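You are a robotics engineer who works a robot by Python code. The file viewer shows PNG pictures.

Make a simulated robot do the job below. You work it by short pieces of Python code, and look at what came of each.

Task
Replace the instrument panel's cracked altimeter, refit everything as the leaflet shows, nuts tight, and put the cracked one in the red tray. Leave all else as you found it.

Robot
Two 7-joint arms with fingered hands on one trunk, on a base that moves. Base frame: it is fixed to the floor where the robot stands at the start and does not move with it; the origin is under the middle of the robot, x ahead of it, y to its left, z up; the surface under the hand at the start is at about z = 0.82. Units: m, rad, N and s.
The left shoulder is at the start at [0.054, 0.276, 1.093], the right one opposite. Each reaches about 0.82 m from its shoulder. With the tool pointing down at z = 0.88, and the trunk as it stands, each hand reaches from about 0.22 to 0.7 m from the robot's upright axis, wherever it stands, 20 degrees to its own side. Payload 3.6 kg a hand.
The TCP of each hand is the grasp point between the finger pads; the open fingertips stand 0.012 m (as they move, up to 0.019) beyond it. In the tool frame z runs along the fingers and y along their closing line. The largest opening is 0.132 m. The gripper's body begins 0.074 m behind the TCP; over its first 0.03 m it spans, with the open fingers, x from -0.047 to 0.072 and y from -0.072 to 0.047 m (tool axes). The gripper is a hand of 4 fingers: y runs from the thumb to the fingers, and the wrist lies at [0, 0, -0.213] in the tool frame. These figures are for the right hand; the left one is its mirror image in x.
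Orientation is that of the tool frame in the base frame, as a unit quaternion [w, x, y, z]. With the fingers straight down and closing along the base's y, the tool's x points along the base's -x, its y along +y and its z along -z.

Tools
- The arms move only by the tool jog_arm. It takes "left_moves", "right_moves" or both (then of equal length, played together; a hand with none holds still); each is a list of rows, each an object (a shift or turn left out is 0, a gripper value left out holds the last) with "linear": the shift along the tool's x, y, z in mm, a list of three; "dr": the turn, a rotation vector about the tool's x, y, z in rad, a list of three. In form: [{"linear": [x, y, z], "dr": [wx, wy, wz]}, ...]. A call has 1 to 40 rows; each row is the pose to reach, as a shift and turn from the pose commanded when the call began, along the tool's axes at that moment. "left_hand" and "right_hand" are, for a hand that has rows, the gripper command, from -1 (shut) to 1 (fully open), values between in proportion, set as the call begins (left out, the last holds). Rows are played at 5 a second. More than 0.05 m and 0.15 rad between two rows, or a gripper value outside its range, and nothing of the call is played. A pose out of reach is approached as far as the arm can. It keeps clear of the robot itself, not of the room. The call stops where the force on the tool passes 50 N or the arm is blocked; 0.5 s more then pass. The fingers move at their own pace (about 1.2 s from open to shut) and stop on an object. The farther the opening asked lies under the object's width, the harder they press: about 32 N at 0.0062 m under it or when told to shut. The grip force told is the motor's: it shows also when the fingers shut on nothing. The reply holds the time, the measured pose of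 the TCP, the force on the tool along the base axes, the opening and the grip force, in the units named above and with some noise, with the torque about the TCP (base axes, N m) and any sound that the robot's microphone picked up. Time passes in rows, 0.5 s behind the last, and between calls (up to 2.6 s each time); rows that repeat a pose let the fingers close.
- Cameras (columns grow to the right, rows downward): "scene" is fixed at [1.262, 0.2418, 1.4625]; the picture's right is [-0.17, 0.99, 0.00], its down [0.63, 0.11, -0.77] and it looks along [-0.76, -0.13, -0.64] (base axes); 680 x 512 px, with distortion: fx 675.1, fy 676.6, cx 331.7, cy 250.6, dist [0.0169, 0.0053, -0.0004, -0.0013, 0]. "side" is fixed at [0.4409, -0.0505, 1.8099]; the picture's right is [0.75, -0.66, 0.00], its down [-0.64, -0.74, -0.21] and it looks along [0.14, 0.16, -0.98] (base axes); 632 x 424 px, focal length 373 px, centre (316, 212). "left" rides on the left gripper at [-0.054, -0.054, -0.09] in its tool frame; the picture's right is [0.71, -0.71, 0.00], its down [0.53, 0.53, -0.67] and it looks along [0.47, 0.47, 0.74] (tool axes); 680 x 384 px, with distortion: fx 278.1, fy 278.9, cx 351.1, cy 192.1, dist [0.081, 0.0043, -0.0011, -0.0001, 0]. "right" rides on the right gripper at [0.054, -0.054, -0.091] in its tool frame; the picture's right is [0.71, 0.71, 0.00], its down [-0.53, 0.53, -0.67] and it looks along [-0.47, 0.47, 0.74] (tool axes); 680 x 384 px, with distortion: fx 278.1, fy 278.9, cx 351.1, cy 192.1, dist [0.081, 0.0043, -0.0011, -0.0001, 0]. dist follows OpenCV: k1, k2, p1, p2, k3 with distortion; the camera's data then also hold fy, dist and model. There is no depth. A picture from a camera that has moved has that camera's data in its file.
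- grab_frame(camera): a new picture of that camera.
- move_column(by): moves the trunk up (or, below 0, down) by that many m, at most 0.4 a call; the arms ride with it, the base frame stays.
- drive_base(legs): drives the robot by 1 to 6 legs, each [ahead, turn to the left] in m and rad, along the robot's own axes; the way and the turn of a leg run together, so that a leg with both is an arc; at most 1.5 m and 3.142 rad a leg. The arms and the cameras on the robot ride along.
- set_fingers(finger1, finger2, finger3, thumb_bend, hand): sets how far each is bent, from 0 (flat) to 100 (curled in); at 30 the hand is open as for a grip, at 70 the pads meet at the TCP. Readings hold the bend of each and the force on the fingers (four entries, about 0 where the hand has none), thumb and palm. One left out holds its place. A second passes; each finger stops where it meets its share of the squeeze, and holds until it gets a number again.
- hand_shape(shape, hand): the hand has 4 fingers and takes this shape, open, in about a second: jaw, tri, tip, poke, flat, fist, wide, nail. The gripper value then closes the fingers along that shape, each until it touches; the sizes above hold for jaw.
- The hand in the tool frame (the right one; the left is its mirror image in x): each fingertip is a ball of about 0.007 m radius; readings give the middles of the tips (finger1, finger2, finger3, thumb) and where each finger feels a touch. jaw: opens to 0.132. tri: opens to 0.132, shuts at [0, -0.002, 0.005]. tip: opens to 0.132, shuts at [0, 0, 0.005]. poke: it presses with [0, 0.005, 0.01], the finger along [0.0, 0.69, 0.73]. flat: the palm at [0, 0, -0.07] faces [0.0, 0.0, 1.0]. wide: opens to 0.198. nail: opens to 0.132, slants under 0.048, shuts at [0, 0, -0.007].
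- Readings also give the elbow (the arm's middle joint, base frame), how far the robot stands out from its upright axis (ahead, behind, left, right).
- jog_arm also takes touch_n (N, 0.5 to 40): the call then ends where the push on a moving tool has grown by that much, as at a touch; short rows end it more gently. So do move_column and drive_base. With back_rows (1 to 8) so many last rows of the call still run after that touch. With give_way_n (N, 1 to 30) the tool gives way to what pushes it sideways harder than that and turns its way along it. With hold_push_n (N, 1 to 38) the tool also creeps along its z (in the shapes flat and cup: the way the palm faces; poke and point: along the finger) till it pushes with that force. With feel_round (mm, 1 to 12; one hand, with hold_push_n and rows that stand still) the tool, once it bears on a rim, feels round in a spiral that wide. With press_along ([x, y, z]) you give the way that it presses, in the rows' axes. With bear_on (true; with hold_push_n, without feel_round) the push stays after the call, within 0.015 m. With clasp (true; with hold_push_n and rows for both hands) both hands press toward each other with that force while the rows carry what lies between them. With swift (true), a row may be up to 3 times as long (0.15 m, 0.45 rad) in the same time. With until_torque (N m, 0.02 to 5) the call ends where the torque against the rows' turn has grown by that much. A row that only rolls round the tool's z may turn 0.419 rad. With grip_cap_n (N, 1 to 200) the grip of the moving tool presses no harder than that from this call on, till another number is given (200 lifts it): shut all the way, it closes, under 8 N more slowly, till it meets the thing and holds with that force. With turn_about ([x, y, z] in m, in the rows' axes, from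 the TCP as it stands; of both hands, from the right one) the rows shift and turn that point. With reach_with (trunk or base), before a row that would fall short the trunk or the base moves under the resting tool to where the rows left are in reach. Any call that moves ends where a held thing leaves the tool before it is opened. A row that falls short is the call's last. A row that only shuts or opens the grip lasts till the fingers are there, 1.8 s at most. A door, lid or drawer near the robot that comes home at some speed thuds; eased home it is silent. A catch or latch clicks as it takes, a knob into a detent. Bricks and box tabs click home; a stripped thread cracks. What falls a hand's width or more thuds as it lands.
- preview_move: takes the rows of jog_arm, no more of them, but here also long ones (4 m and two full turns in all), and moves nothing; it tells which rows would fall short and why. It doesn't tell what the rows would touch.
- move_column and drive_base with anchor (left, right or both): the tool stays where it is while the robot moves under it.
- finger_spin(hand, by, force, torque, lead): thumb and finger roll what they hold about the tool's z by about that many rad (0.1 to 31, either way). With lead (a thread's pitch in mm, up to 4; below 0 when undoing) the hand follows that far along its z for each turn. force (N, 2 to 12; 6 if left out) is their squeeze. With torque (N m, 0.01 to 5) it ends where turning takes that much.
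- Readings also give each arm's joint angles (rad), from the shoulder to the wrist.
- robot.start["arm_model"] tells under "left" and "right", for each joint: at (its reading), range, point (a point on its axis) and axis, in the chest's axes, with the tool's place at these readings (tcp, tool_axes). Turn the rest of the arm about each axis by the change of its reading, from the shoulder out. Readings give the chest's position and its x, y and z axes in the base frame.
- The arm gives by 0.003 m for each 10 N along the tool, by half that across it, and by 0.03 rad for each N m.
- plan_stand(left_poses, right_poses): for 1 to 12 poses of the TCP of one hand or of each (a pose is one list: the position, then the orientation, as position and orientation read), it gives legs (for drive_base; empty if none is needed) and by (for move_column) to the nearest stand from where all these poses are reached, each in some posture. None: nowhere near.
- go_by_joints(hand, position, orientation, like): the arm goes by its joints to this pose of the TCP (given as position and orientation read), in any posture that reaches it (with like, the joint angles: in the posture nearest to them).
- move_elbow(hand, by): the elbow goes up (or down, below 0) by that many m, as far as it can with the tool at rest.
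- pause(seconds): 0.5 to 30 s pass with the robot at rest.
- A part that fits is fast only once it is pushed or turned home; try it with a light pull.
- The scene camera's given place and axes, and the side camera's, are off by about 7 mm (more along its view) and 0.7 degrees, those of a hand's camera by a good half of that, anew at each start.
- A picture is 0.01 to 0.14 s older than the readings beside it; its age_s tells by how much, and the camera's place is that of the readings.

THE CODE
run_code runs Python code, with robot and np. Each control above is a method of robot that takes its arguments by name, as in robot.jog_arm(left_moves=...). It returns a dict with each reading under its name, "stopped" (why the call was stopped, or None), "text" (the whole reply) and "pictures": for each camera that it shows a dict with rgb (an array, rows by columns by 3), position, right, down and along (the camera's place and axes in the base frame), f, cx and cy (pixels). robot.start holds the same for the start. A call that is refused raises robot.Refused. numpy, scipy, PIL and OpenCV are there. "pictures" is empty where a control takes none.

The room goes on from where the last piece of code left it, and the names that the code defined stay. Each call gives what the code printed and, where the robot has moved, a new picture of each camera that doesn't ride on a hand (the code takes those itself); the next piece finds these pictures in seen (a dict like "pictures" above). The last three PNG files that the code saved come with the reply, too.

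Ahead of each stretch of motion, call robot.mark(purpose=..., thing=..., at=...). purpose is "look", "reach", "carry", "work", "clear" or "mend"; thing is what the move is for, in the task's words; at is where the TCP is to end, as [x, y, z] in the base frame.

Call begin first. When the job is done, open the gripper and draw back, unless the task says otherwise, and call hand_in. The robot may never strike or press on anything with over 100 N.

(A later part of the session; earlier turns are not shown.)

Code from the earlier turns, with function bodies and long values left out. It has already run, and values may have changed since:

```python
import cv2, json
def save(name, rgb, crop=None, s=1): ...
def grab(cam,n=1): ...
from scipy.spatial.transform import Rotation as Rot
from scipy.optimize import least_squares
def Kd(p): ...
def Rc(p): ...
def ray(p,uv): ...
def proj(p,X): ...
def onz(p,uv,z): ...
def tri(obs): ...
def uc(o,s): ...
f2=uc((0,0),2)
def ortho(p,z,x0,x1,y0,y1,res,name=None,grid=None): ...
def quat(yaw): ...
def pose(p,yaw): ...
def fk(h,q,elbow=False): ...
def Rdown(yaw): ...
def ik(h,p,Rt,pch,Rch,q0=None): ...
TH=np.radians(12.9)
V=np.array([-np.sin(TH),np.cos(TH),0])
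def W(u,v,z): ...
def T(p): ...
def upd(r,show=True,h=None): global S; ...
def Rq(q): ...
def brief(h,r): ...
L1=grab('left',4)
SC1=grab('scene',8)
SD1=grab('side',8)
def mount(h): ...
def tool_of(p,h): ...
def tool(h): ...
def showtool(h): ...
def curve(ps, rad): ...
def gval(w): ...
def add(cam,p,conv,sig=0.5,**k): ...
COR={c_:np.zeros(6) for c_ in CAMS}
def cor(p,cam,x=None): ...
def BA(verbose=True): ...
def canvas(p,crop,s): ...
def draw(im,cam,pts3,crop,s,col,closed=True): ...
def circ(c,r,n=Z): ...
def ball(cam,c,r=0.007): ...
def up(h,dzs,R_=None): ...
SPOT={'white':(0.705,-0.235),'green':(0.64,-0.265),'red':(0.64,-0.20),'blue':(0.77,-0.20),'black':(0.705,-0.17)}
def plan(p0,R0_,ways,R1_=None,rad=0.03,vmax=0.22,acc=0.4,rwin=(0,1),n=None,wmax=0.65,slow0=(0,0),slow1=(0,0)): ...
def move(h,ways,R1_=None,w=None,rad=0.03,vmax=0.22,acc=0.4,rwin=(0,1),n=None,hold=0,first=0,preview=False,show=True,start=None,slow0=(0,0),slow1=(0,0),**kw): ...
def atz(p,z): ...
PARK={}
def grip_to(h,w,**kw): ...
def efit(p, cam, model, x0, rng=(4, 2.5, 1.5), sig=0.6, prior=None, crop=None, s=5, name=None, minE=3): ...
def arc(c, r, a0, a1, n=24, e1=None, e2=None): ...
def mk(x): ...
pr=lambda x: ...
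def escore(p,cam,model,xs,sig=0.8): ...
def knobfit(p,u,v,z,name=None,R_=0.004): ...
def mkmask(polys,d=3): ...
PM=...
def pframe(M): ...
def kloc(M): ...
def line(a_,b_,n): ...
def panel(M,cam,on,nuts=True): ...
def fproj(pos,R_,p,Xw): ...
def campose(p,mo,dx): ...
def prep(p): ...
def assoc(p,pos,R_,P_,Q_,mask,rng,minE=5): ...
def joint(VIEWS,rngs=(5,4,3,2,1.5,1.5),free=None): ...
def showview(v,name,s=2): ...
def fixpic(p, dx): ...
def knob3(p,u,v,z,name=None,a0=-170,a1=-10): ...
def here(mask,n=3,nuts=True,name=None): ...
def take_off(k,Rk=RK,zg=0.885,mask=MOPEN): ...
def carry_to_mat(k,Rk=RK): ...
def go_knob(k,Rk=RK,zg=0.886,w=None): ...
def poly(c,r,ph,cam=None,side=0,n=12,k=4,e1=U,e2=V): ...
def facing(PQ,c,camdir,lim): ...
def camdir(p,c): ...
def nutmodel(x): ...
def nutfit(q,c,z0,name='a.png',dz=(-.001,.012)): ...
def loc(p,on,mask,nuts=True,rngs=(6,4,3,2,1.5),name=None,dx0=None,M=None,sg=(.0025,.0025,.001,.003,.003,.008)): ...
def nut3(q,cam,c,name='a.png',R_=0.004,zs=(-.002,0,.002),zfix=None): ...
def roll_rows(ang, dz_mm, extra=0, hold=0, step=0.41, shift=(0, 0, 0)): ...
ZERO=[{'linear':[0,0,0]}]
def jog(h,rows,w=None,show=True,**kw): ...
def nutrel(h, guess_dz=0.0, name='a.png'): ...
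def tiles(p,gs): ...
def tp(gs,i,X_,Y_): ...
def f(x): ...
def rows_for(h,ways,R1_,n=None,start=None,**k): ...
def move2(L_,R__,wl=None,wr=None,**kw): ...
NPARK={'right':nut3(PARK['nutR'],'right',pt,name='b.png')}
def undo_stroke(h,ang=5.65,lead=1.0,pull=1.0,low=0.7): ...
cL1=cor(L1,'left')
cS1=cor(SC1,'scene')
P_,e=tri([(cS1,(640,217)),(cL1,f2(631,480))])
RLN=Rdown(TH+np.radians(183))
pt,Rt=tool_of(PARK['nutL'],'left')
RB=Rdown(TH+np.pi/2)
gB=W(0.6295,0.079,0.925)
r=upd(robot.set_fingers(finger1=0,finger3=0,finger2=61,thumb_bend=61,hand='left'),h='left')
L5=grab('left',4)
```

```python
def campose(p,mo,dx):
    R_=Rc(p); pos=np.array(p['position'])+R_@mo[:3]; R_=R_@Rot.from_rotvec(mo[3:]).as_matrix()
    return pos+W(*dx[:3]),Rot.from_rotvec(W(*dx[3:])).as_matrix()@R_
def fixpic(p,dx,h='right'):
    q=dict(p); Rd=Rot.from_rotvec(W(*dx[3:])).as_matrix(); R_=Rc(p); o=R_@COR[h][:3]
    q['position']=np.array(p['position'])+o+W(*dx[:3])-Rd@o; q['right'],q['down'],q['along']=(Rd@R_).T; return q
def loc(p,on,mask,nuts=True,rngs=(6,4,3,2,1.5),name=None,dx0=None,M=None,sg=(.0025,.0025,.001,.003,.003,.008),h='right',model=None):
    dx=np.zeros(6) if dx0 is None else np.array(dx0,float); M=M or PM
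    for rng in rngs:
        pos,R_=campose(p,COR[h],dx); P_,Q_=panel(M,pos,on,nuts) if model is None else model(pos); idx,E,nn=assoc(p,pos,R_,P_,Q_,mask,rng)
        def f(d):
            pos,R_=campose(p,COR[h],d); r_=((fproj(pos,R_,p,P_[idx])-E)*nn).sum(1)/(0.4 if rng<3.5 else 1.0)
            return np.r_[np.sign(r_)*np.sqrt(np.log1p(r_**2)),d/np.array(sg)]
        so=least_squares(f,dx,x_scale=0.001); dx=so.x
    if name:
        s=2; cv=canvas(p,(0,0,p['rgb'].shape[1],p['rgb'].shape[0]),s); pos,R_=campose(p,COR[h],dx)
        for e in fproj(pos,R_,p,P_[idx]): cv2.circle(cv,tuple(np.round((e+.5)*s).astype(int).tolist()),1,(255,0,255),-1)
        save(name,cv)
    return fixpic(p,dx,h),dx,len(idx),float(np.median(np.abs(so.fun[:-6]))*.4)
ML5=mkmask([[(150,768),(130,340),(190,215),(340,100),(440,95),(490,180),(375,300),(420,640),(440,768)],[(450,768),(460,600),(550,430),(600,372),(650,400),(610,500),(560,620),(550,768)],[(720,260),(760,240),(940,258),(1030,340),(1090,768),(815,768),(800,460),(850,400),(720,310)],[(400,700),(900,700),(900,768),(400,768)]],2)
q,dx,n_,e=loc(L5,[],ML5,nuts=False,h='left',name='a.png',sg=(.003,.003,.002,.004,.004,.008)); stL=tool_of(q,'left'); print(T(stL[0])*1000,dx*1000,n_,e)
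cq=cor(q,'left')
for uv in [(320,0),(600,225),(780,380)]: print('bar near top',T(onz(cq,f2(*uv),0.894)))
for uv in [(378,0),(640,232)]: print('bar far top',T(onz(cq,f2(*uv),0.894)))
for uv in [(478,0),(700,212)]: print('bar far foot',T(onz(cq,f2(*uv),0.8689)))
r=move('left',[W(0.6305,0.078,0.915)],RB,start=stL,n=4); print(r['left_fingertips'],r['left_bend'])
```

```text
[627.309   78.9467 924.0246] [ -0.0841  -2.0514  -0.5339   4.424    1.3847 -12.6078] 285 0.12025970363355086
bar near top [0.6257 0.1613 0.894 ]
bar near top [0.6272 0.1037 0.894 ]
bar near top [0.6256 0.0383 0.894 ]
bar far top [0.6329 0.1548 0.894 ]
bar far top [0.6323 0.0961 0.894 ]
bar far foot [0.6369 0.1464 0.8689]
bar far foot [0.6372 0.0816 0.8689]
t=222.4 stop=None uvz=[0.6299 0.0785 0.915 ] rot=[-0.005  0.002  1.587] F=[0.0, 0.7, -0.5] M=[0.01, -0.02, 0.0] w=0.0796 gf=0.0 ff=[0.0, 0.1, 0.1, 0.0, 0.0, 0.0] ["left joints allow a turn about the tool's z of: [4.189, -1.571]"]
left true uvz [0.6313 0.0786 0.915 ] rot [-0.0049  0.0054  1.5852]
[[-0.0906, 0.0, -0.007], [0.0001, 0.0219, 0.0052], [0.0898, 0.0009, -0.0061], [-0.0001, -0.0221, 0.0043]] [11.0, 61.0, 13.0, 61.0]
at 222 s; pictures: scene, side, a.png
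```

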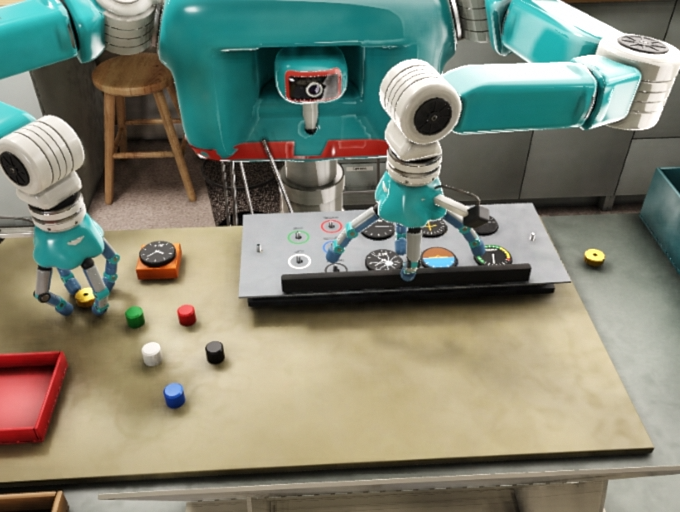

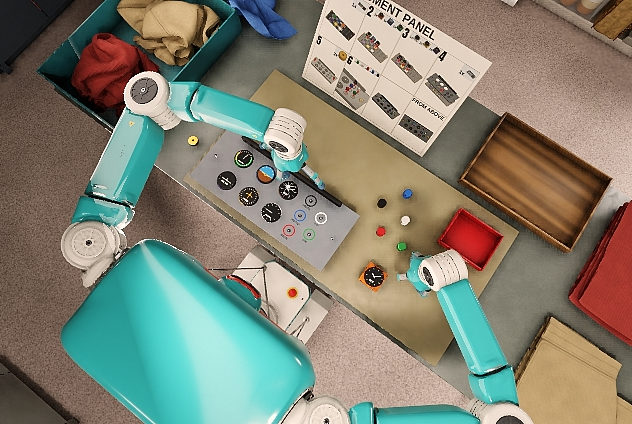

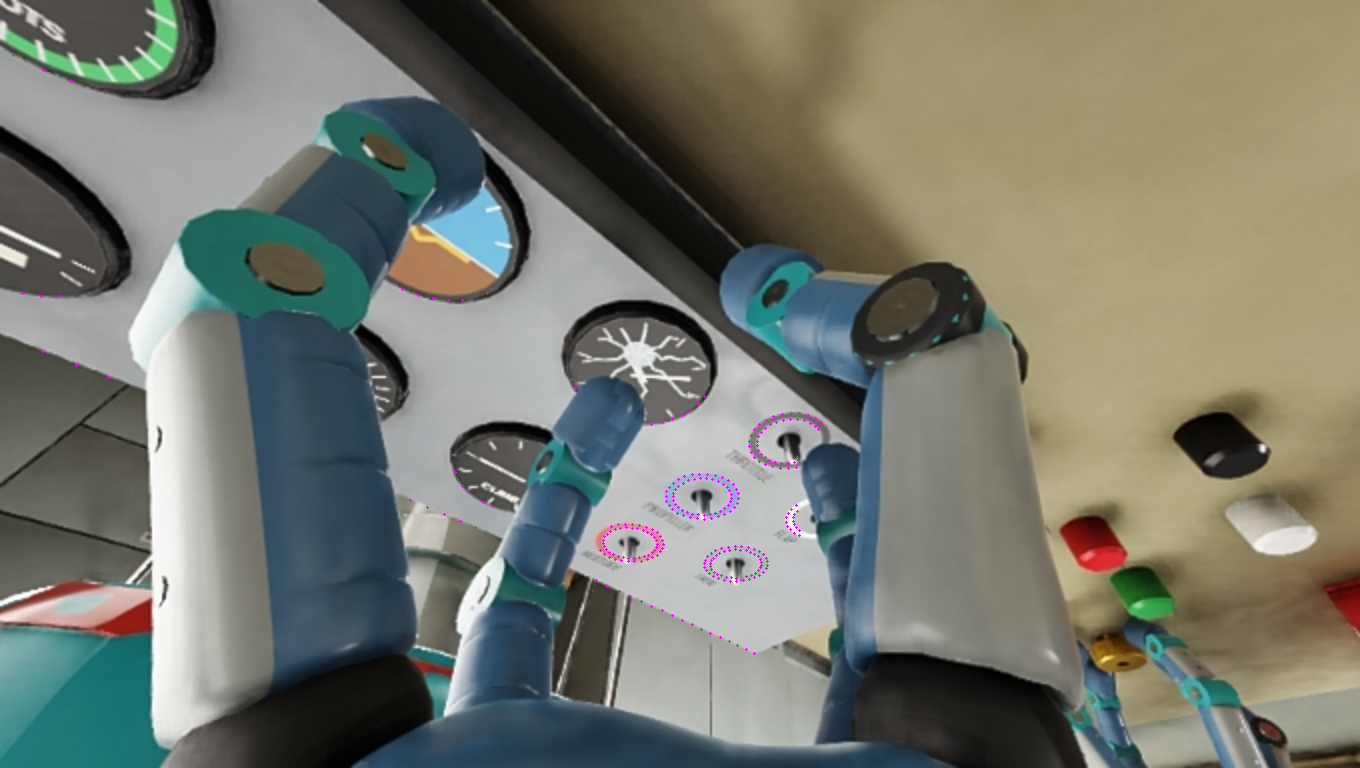

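```python
r=jog('left',up('left',[-3,-8,-13,-18,-22,-25,-27.5,-29.5,-31]),touch_n=2,grip_cap_n=200); showtool('left'); print(r['left_fingertips'],r['left_bend'],r.get('left_touch'))
L6=grab('left',4); save('a.png',L6['rgb'],s=2)
SC6=grab('scene',4); save('b.png',SC6['rgb'],(310,190,510,310),6)
```

```text
t=225.0 stop=stopped in row 9 (left hand): the force on the tool changed by as much as was asked; the commanded pose now lies on the row's line, as far along as the tool got uvz=[0.6287 0.0771 0.8866] rot=[-0.007  0.006  1.584] F=[0.8, 0.1, 1.3] M=[-0.05, -0.03, -0.01] w=0.0872 gf=1.1 ff=[0.9, 0.0, 1.4, 0.0, 0.0, 0.1] ["left joints allow a turn about the tool's z of: [4.363, -1.571]", "stopped in row 9 (left hand): the force on the tool changed by as much as was asked; the commanded pose now lies on the row's line, as far along as the tool got"]
   q7 1.344 meanF None
left true uvz [0.6301 0.0759 0.8873] rot [-0.008   0.0063  1.5838]
[[-0.0975, 0.0, -0.0115], [0.0001, 0.0219, 0.0052], [0.0962, -0.0001, -0.0095], [-0.0001, -0.0221, 0.0043]] [0.0, 61.0, 6.0, 61.0] [[-0.0985, 0.0008, -0.0061], None, [0.096, -0.0003, -0.004], None]
at 225 s; pictures: scene, side, a.png, b.png
```

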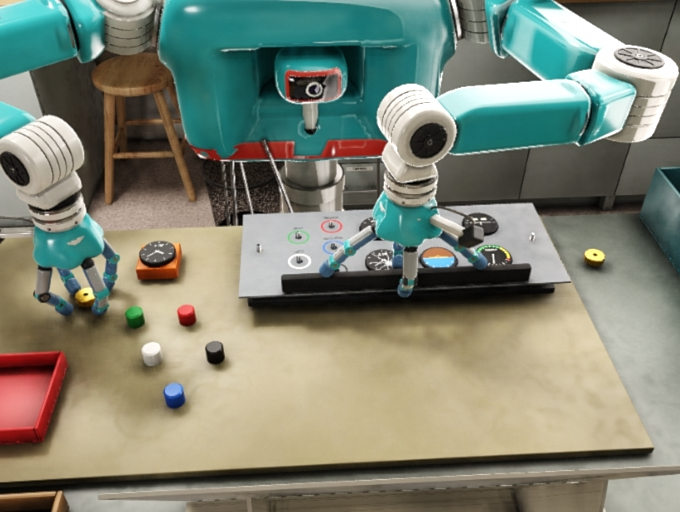

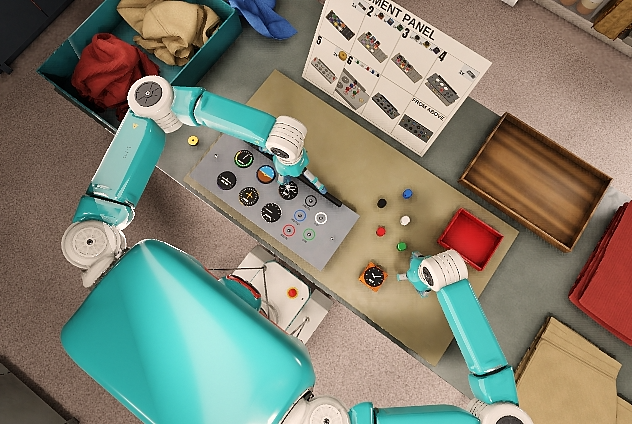

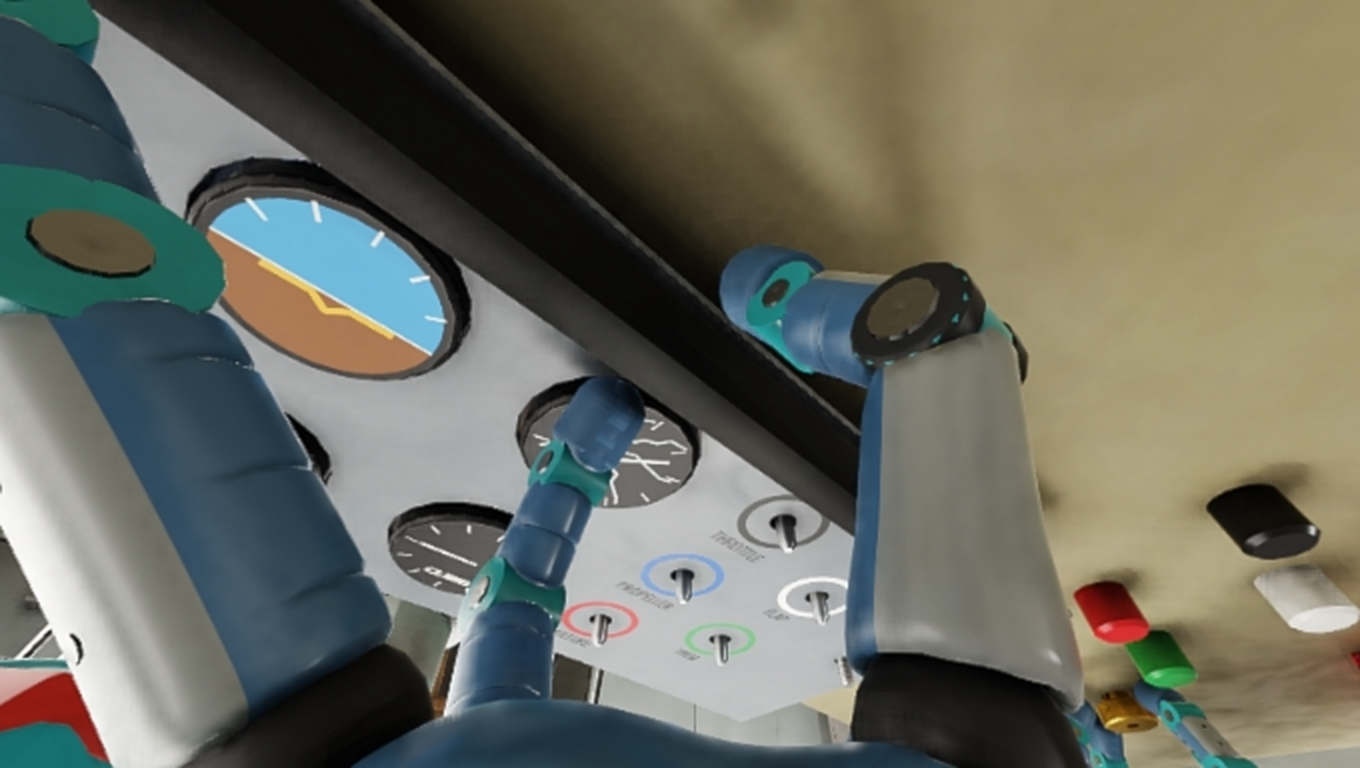

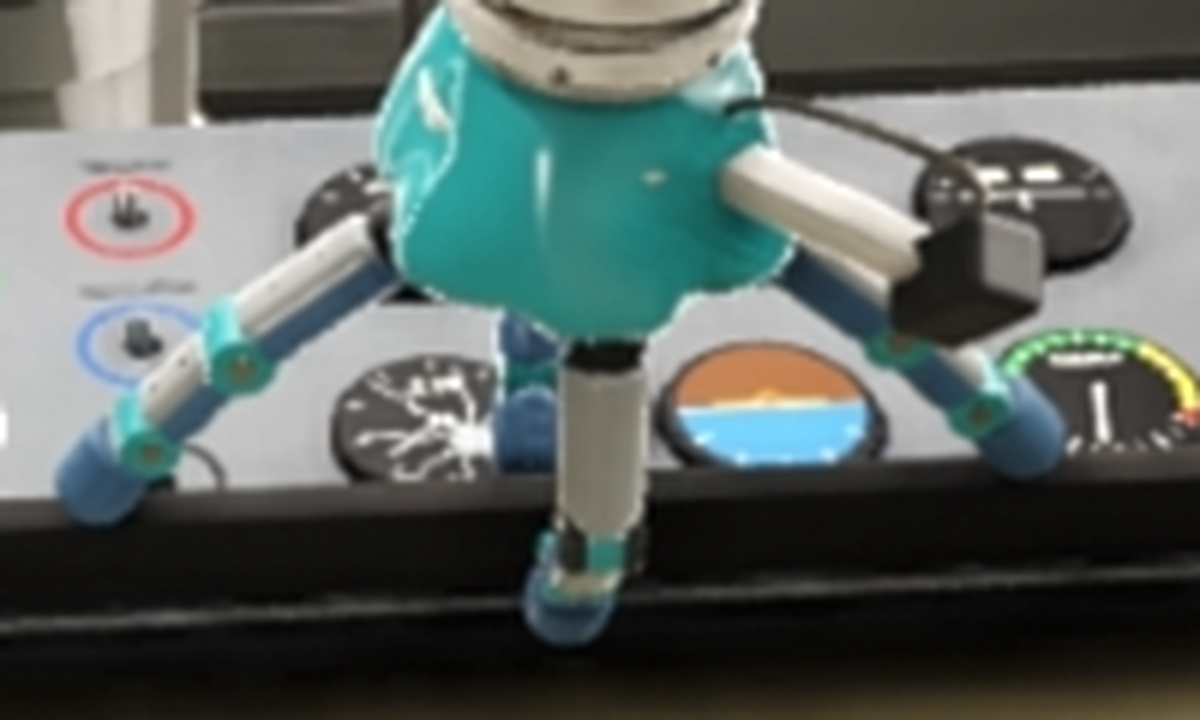

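```python
r=upd(robot.set_fingers(finger2=80,thumb_bend=80,hand='left'),h='left'); print(r['left_fingertips'],r['left_bend'],r.get('left_touch'))
L7=grab('left',4); SC7=grab('scene',6); showtool('left')
robot.mark(purpose='carry',thing='face plate',at=list(W(0.82,0.16,0.856)))
r=jog('left',up('left',[0,0,0,1,2.5,4,5.5,6,6,6])); showtool('left'); print(r['left_fingertips'],r['left_bend'],r.get('left_touch'))
L8=grab('left',4); SC8=grab('scene',6); save('a.png',L7['rgb'],s=2); save('b.png',L8['rgb'],s=2); save('c.png',SC8['rgb'],(225,185,585,325),4)
```

```text
t=226.0 stop=None uvz=[0.6312 0.0782 0.8863] rot=[-0.006 -0.003  1.589] F=[6.9, 1.0, 2.3] M=[0.0, -0.05, -0.04] w=0.0847 gf=16.7 ff=[1.3, 12.0, 1.4, 0.1, 18.8, 0.0] []
[[-0.0978, -0.0003, -0.0114], [-0.0003, 0.0142, 0.0035], [0.0984, -0.0003, -0.0106], [0.0001, -0.0057, 0.0043]] [0.0, 66.0, 0.0, 69.0] [[-0.0983, 0.0, -0.0057], [0.0, 0.0097, 0.0039], [0.098, 0.0001, -0.0049], [0.0002, -0.0028, 0.0042]]
left true uvz [0.6315 0.0763 0.8865] rot [-0.0057 -0.0006  1.5896]
t=228.1 stop=None uvz=[0.6317 0.0772 0.8904] rot=[-0.004 -0.001  1.589] F=[5.3, -0.1, -2.7] M=[-0.01, -0.07, -0.01] w=0.0841 gf=15.8 ff=[1.0, 11.7, 1.1, 0.1, 17.7, 0.0] ["left joints allow a turn about the tool's z of: [4.189, -1.571]"]
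   q7 1.347 meanF [5.69, -0.33, -2.93]
left true uvz [0.6334 0.0771 0.8908] rot [-0.0068  0.0005  1.5916]
[[-0.0978, -0.0003, -0.0114], [-0.0003, 0.0142, 0.0035], [0.0972, 0.0002, -0.0107], [0.0001, -0.0057, 0.0043]] [0.0, 66.0, 0.0, 69.0] [[-0.0985, 0.0006, -0.0051], [0.0001, 0.0101, 0.0035], [0.0961, 0.0008, -0.0056], [0.0004, -0.0017, 0.0042]]
at 228 s; pictures: scene, side, a.png, b.png, c.png
```

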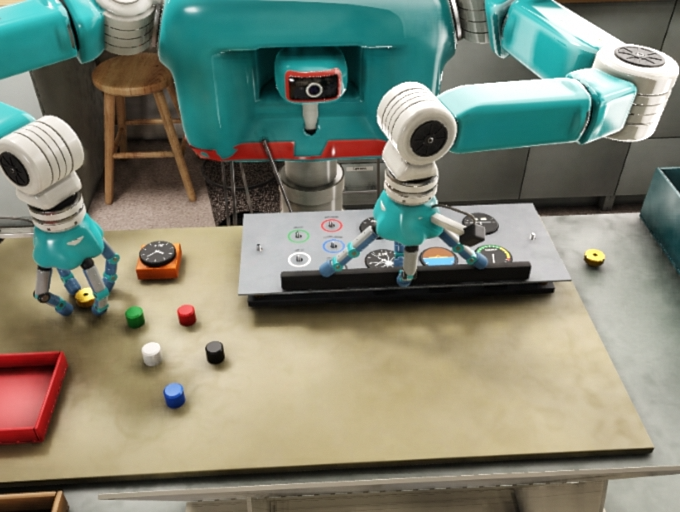

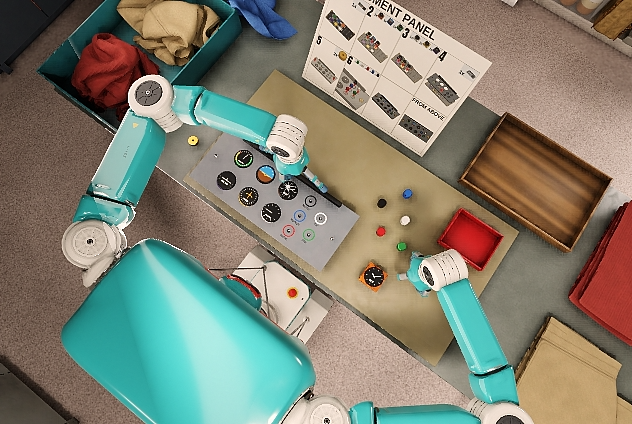

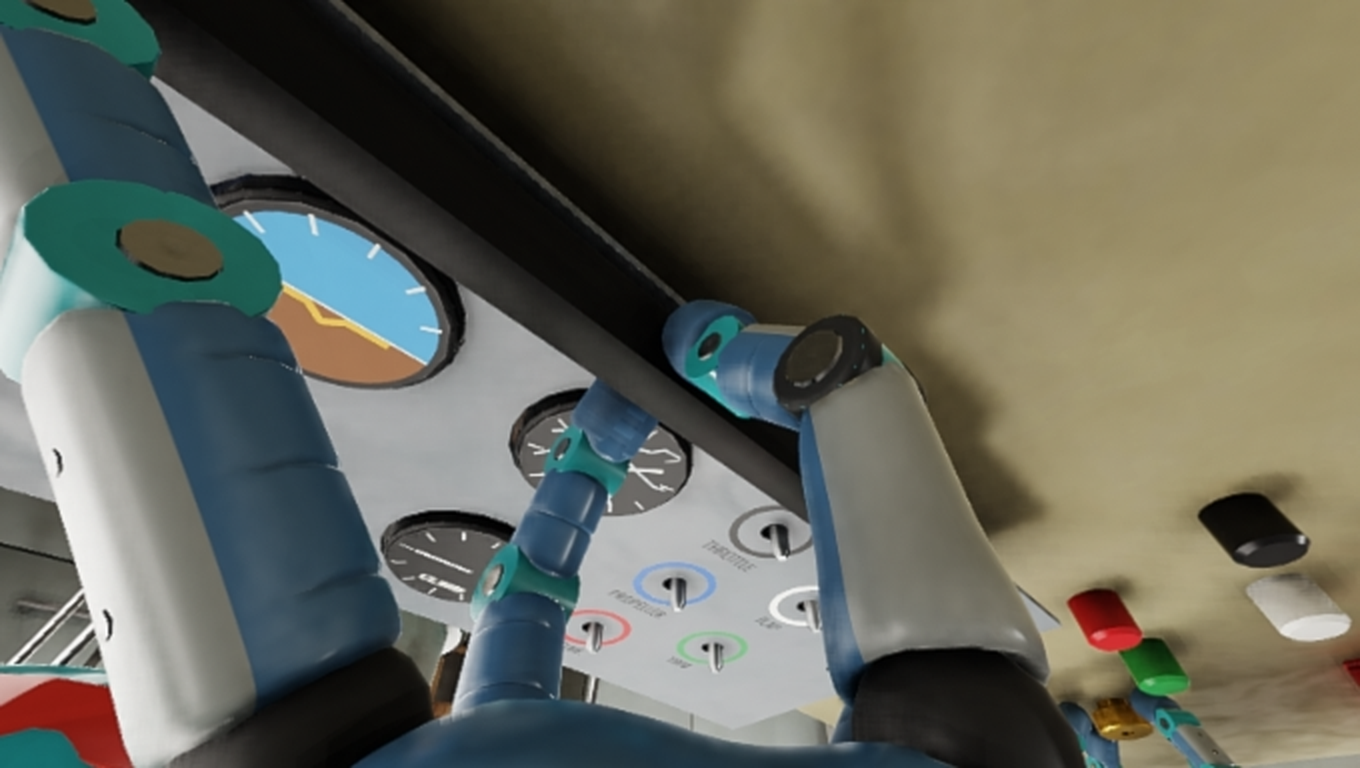

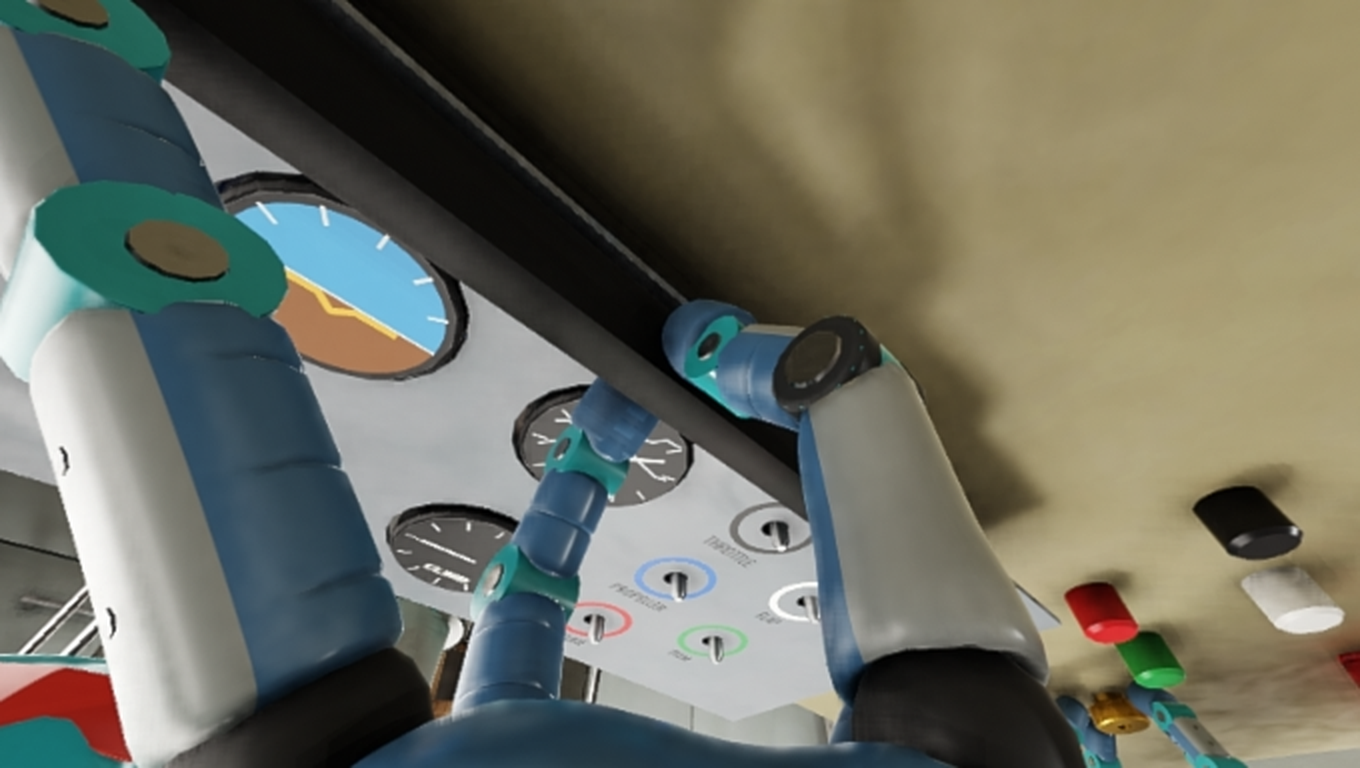

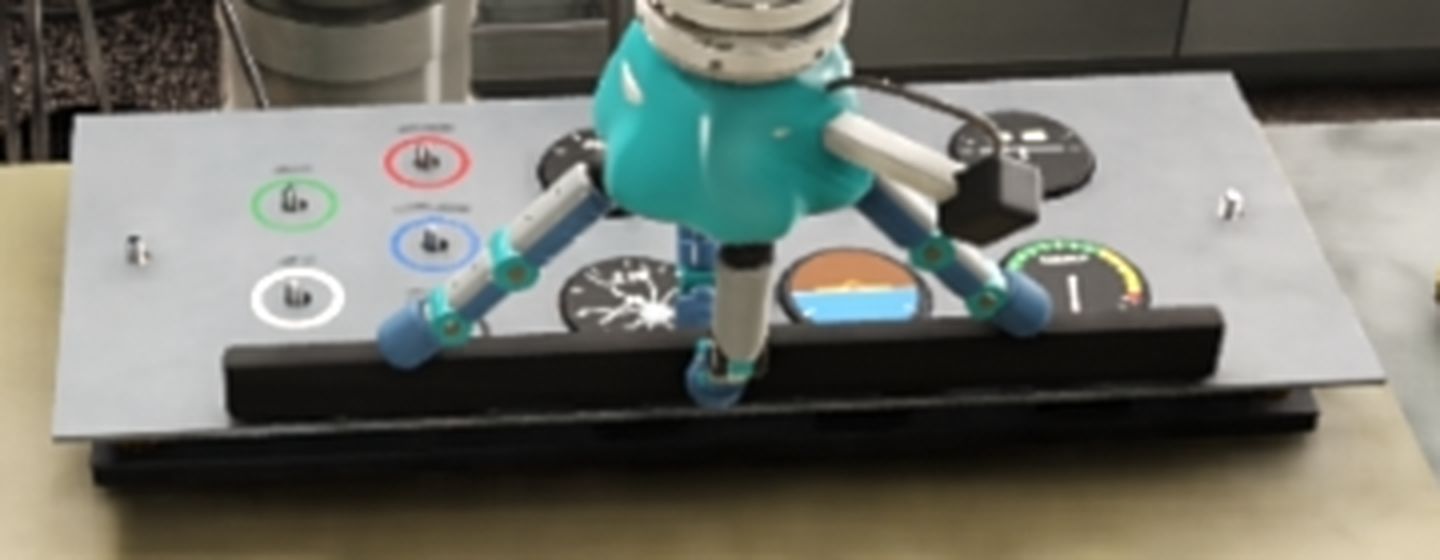

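```python
def shift(h,duvz,fr=(1,),hold=0,R_=None):
    R_=tool(h)[1] if R_ is None else R_; d=R_.T@W(*duvz)
    rows=[{'linear':[float(x) for x in d*f_]} for f_ in fr]; return rows+[rows[-1]]*hold
r=jog('left',shift('left',(1.6,0,0),hold=4)); showtool('left'); print(r['left_fingertips'],r['left_bend'])
L9=grab('left',4); SC10=grab('scene',6); save('c.png',SC10['rgb'],(225,185,585,325),4)
ML7=mkmask([[(0,0),(160,0),(170,80),(290,230),(290,320),(400,560),(440,768),(100,768),(0,350)],[(450,768),(470,590),(545,450),(590,375),(660,420),(610,520),(580,620),(560,768)],[(660,310),(700,295),(860,310),(930,390),(1080,768),(825,768),(795,430),(660,370)],[(400,700),(900,700),(900,768),(400,768)],[(150,70),(150,0),(340,0),(800,400),(810,520)]],2)
def plate_model(cam,inst=False):
    Pf,e1,e2=pframe(PM); out=[]
    for k,(a_,b_) in kloc(PM).items(): c=Pf(a_,b_); out+=[arc(c,PM['ro'],0,348,30),arc(c,PM['ri'],0,348,30)]
    out.append(line(Pf(PM['un'],-.216),Pf(PM['un'],.216),80)); out.append(line(Pf(PM['un'],-.2165),Pf(PM['uf'],-.2165),40))
    return [np.vstack(z) for z in zip(*out)]
for nm,p in (('L6',L6),('L7',L7),('L8',L8),('L9',L9)):
    q,dx,n_,e=loc(p,[],ML7,h='left',model=plate_model,name='a.png',sg=(.004,.004,.004,.02,.02,.01),dx0=[0,-.002,0,0,0,-.012]); s_=tool_of(q,'left')
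    print(nm,T(s_[0])*1000,T(Rot.from_matrix(s_[1]@RB.T).as_rotvec()),'dx',dx*1000,n_,e)
```

```text
t=229.2 stop=None uvz=[0.6322 0.078  0.8887] rot=[-0.002 -0.     1.588] F=[2.5, 0.0, -2.3] M=[-0.03, -0.06, 0.01] w=0.084 gf=16.0 ff=[1.0, 13.3, 1.3, 0.0, 16.6, 0.0] ["left joints allow a turn about the tool's z of: [4.189, -1.571]"]
   q7 1.342 meanF [2.4, -0.15, -2.51]
left true uvz [0.6327 0.0765 0.891 ] rot [-0.0024  0.0007  1.5882]
[[-0.0978, -0.0003, -0.0114], [-0.0005, 0.0152, 0.0045], [0.0972, 0.0002, -0.0107], [0.0001, -0.0057, 0.0043]] [0.0, 66.0, 0.0, 71.0]
L6 [629.5803  75.2102 886.1669] [-0.0044  0.0026  0.0014] dx [  0.1996  -1.7781  -0.9314   4.7655   1.5693 -11.5794] 222 0.1189686720488409
L7 [633.3244  76.4467 885.7567] [ 0.0012 -0.0026  0.0108] dx [ 2.3102 -0.7947 -0.5574  5.2524  0.6097 -8.071 ] 235 0.11614837171661252
L8 [633.7022  76.6119 886.3788] [0.0021 0.018  0.0102] dx [  2.685   -1.743   -5.2724   7.3409  20.8689 -10.7091] 238 0.11798266208247997
L9 [634.1631  76.5796 886.3896] [0.0026 0.0207 0.0098] dx [ 3.7606 -0.7759 -5.5776  4.5542 21.3163 -7.5932] 238 0.11802251196995611
at 229 s; pictures: scene, side, c.png, a.png
```

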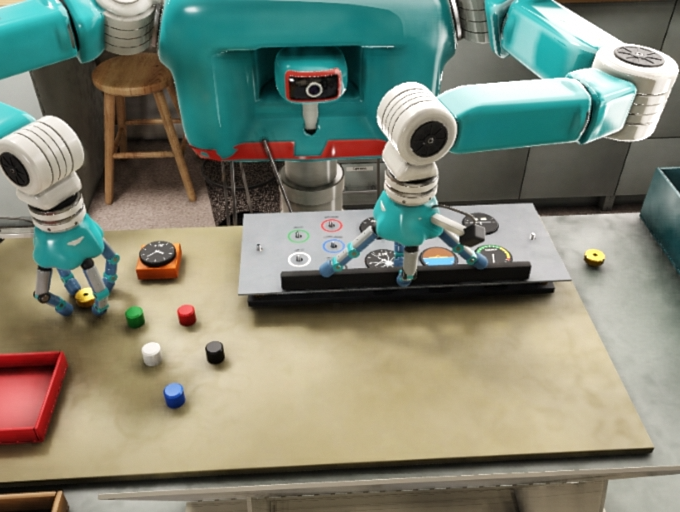

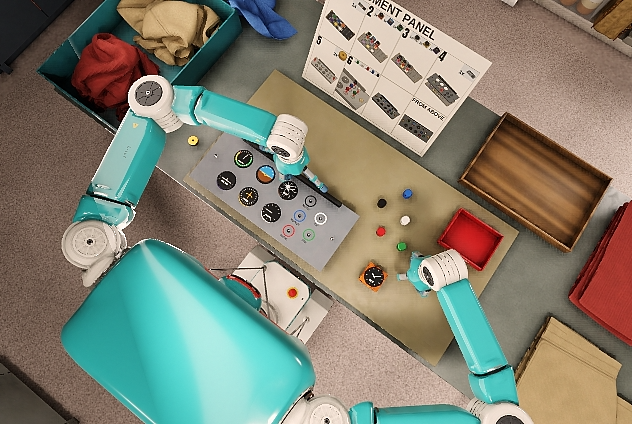

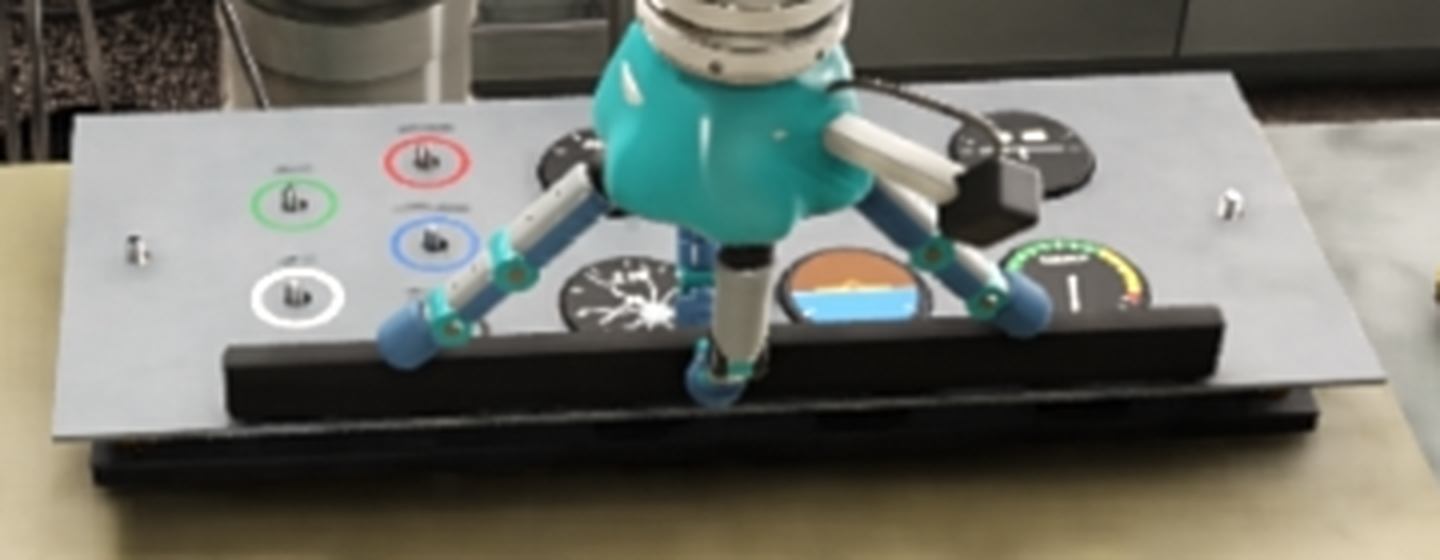

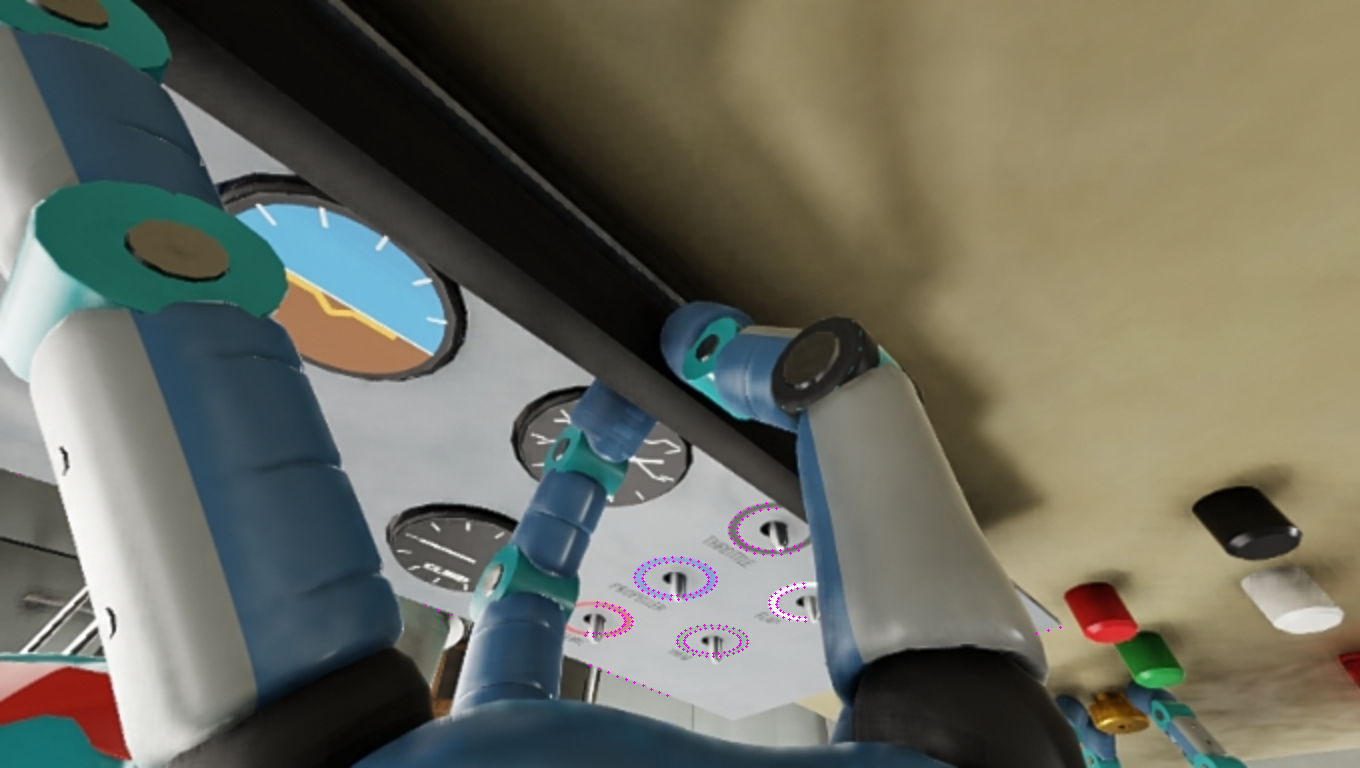

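```python
r=upd(robot.set_fingers(finger2=100,thumb_bend=100,hand='left'),h='left'); print(r['left_fingertips'],r['left_bend'],r.get('left_touch'))
def pitch_rows(h,ang,duvz=(0,0,0),n=3,hold=3,R_=None):
    R_=tool(h)[1] if R_ is None else R_; rv=R_.T@(V*ang); d=R_.T@W(*duvz)
    rows=[{'linear':[float(x) for x in d*k/n],'dr':[float(x) for x in rv*k/n]} for k in range(1,n+1)]; return rows+[rows[-1]]*hold
def platepose(name='a.png',dx0=None):
    p=grab('left',3); pt,Rt=tool_of(p,'left')
    if dx0 is None: dx0=np.r_[T(PLT[0]+PLT[1]@(Rt.T@(np.array(p['position'])-pt))-np.array(p['position'])),T(Rot.from_matrix(PLT[1]@Rt.T).as_rotvec())]
    q,dx,n_,e=loc(p,[],ML7,h='left',model=plate_model,name=name,sg=(.1,.1,.1,.2,.2,.2),dx0=dx0); s_=tool_of(q,'left')
    print('  hand in plate frame',T(s_[0])*1000,T(Rot.from_matrix(s_[1]@RB.T).as_rotvec()),'plate tilt',-dx[3:],n_,round(e,2)); return s_,p
PLT=s_
PLT,p=platepose()
```

```text
t=230.1 stop=None uvz=[0.6322 0.0781 0.889 ] rot=[0.    0.    1.589] F=[1.6, -0.2, -2.3] M=[-0.03, 0.04, -0.06] w=0.0852 gf=10.7 ff=[0.0, 9.4, 0.1, 0.0, 12.0, 0.1] []
[[-0.0991, 0.0002, -0.0124], [0.0002, 0.015, 0.0055], [0.099, 0.0001, -0.0121], [-0.0002, -0.0052, 0.0025]] [0.0, 65.0, 0.0, 68.0] [None, [0.0004, 0.0107, 0.0046], None, [0.0001, -0.0006, 0.0029]]
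  hand in plate frame [634.2022  76.4822 886.1417] [0.0032 0.0258 0.0099] plate tilt [-0.0045 -0.0241  0.0081] 239 0.12
at 230 s; pictures: scene, side, a.png
```

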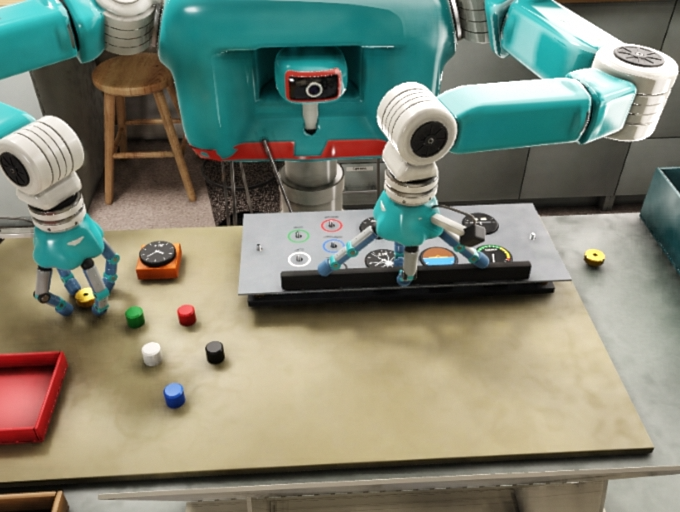

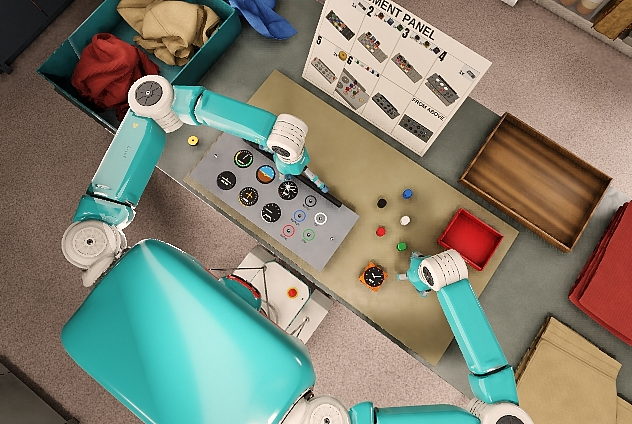

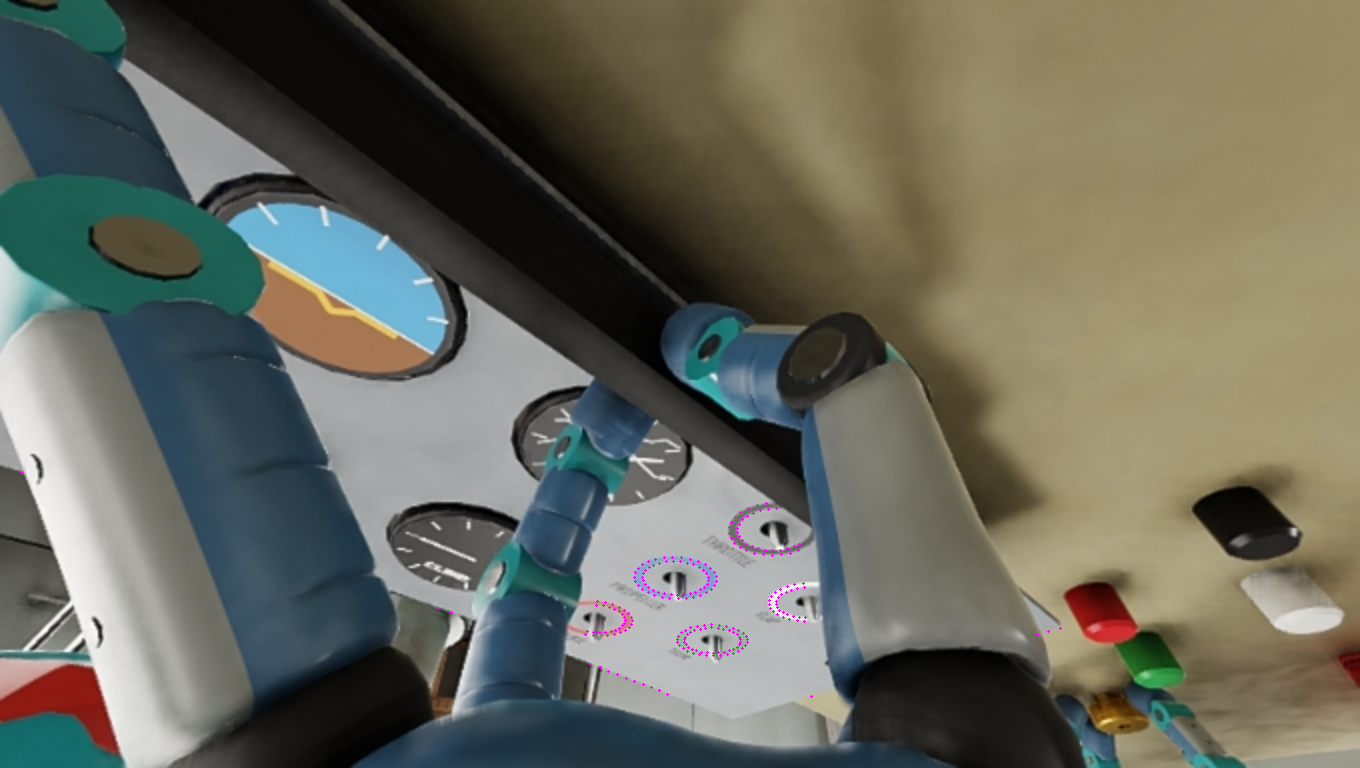

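```python
robot.mark(purpose='mend',thing='face plate',at=list(W(0.617,0.096,0.88)))
r=jog('left',shift('left',(0,0,-4.5),fr=(.4,.8,1)))
r=upd(robot.set_fingers(finger2=63,thumb_bend=51,hand='left'),h='left'); print(r['left_fingertips'],r['left_bend'])
p=grab('left',3); q,dx,n_,e=loc(p,[],ML7,h='left',model=plate_model,name='a.png',sg=(.004,.004,.004,.02,.02,.01),dx0=[.003,-.001,-.001,.004,0,-.008]); stL=tool_of(q,'left'); print(T(stL[0])*1000,T(Rot.from_matrix(stL[1]@RB.T).as_rotvec()),dx*1000,n_,e)
r=move('left',[W(0.6145,0.095,0.8875)],RB,start=stL,vmax=0.04,acc=0.15,touch_n=3); print(r['left_fingertips'],r['left_bend'])
save('b.png',grab('left',3)['rgb'],s=2)
```

```text
t=230.9 stop=None uvz=[0.6328 0.0784 0.8865] rot=[-0.002 -0.     1.588] F=[3.3, -1.6, -0.8] M=[-0.04, 0.06, 0.0] w=0.0852 gf=11.4 ff=[0.0, 9.5, 0.0, 0.0, 12.9, 0.1] ["left joints allow a turn about the tool's z of: [4.189, -1.571]"]
   q7 1.34 meanF None
t=232.2 stop=None uvz=[0.6321 0.0788 0.8847] rot=[-0.004 -0.001  1.588] F=[0.2, 0.0, 0.9] M=[-0.02, -0.01, 0.02] w=0.0907 gf=0.0 ff=[0.1, 0.0, 0.3, 0.0, 0.0, 0.0] []
[[-0.0991, 0.0002, -0.0124], [-0.0001, 0.0166, 0.0061], [0.0988, 0.0006, -0.0113], [0.0009, -0.0328, 0.0049]] [0.0, 64.0, 0.0, 53.0]
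[632.8361  76.7119 885.9732] [0.0002 0.0011 0.0091] [ 0.5697 -1.9874 -0.099   5.4976  1.7352 -8.9894] 231 0.11760032915789154
t=233.9 stop=None uvz=[0.6124 0.0957 0.8873] rot=[-0.004 -0.     1.582] F=[0.1, 0.5, 0.8] M=[-0.01, 0.01, -0.01] w=0.0924 gf=0.1 ff=[0.1, 0.0, 0.0, 0.1, 0.0, 0.0] ["left joints allow a turn about the tool's z of: [4.363, -1.571]"]
left true uvz [0.6134 0.0948 0.8888] rot [-0.0051  0.0045  1.5801]
[[-0.0991, 0.0002, -0.0124], [0.0006, 0.0183, 0.0058], [0.0966, 0.0004, -0.0097], [-0.0002, -0.0375, 0.0065]] [0.0, 63.0, 0.0, 52.0]
at 234 s; pictures: scene, side, a.png, b.png
```

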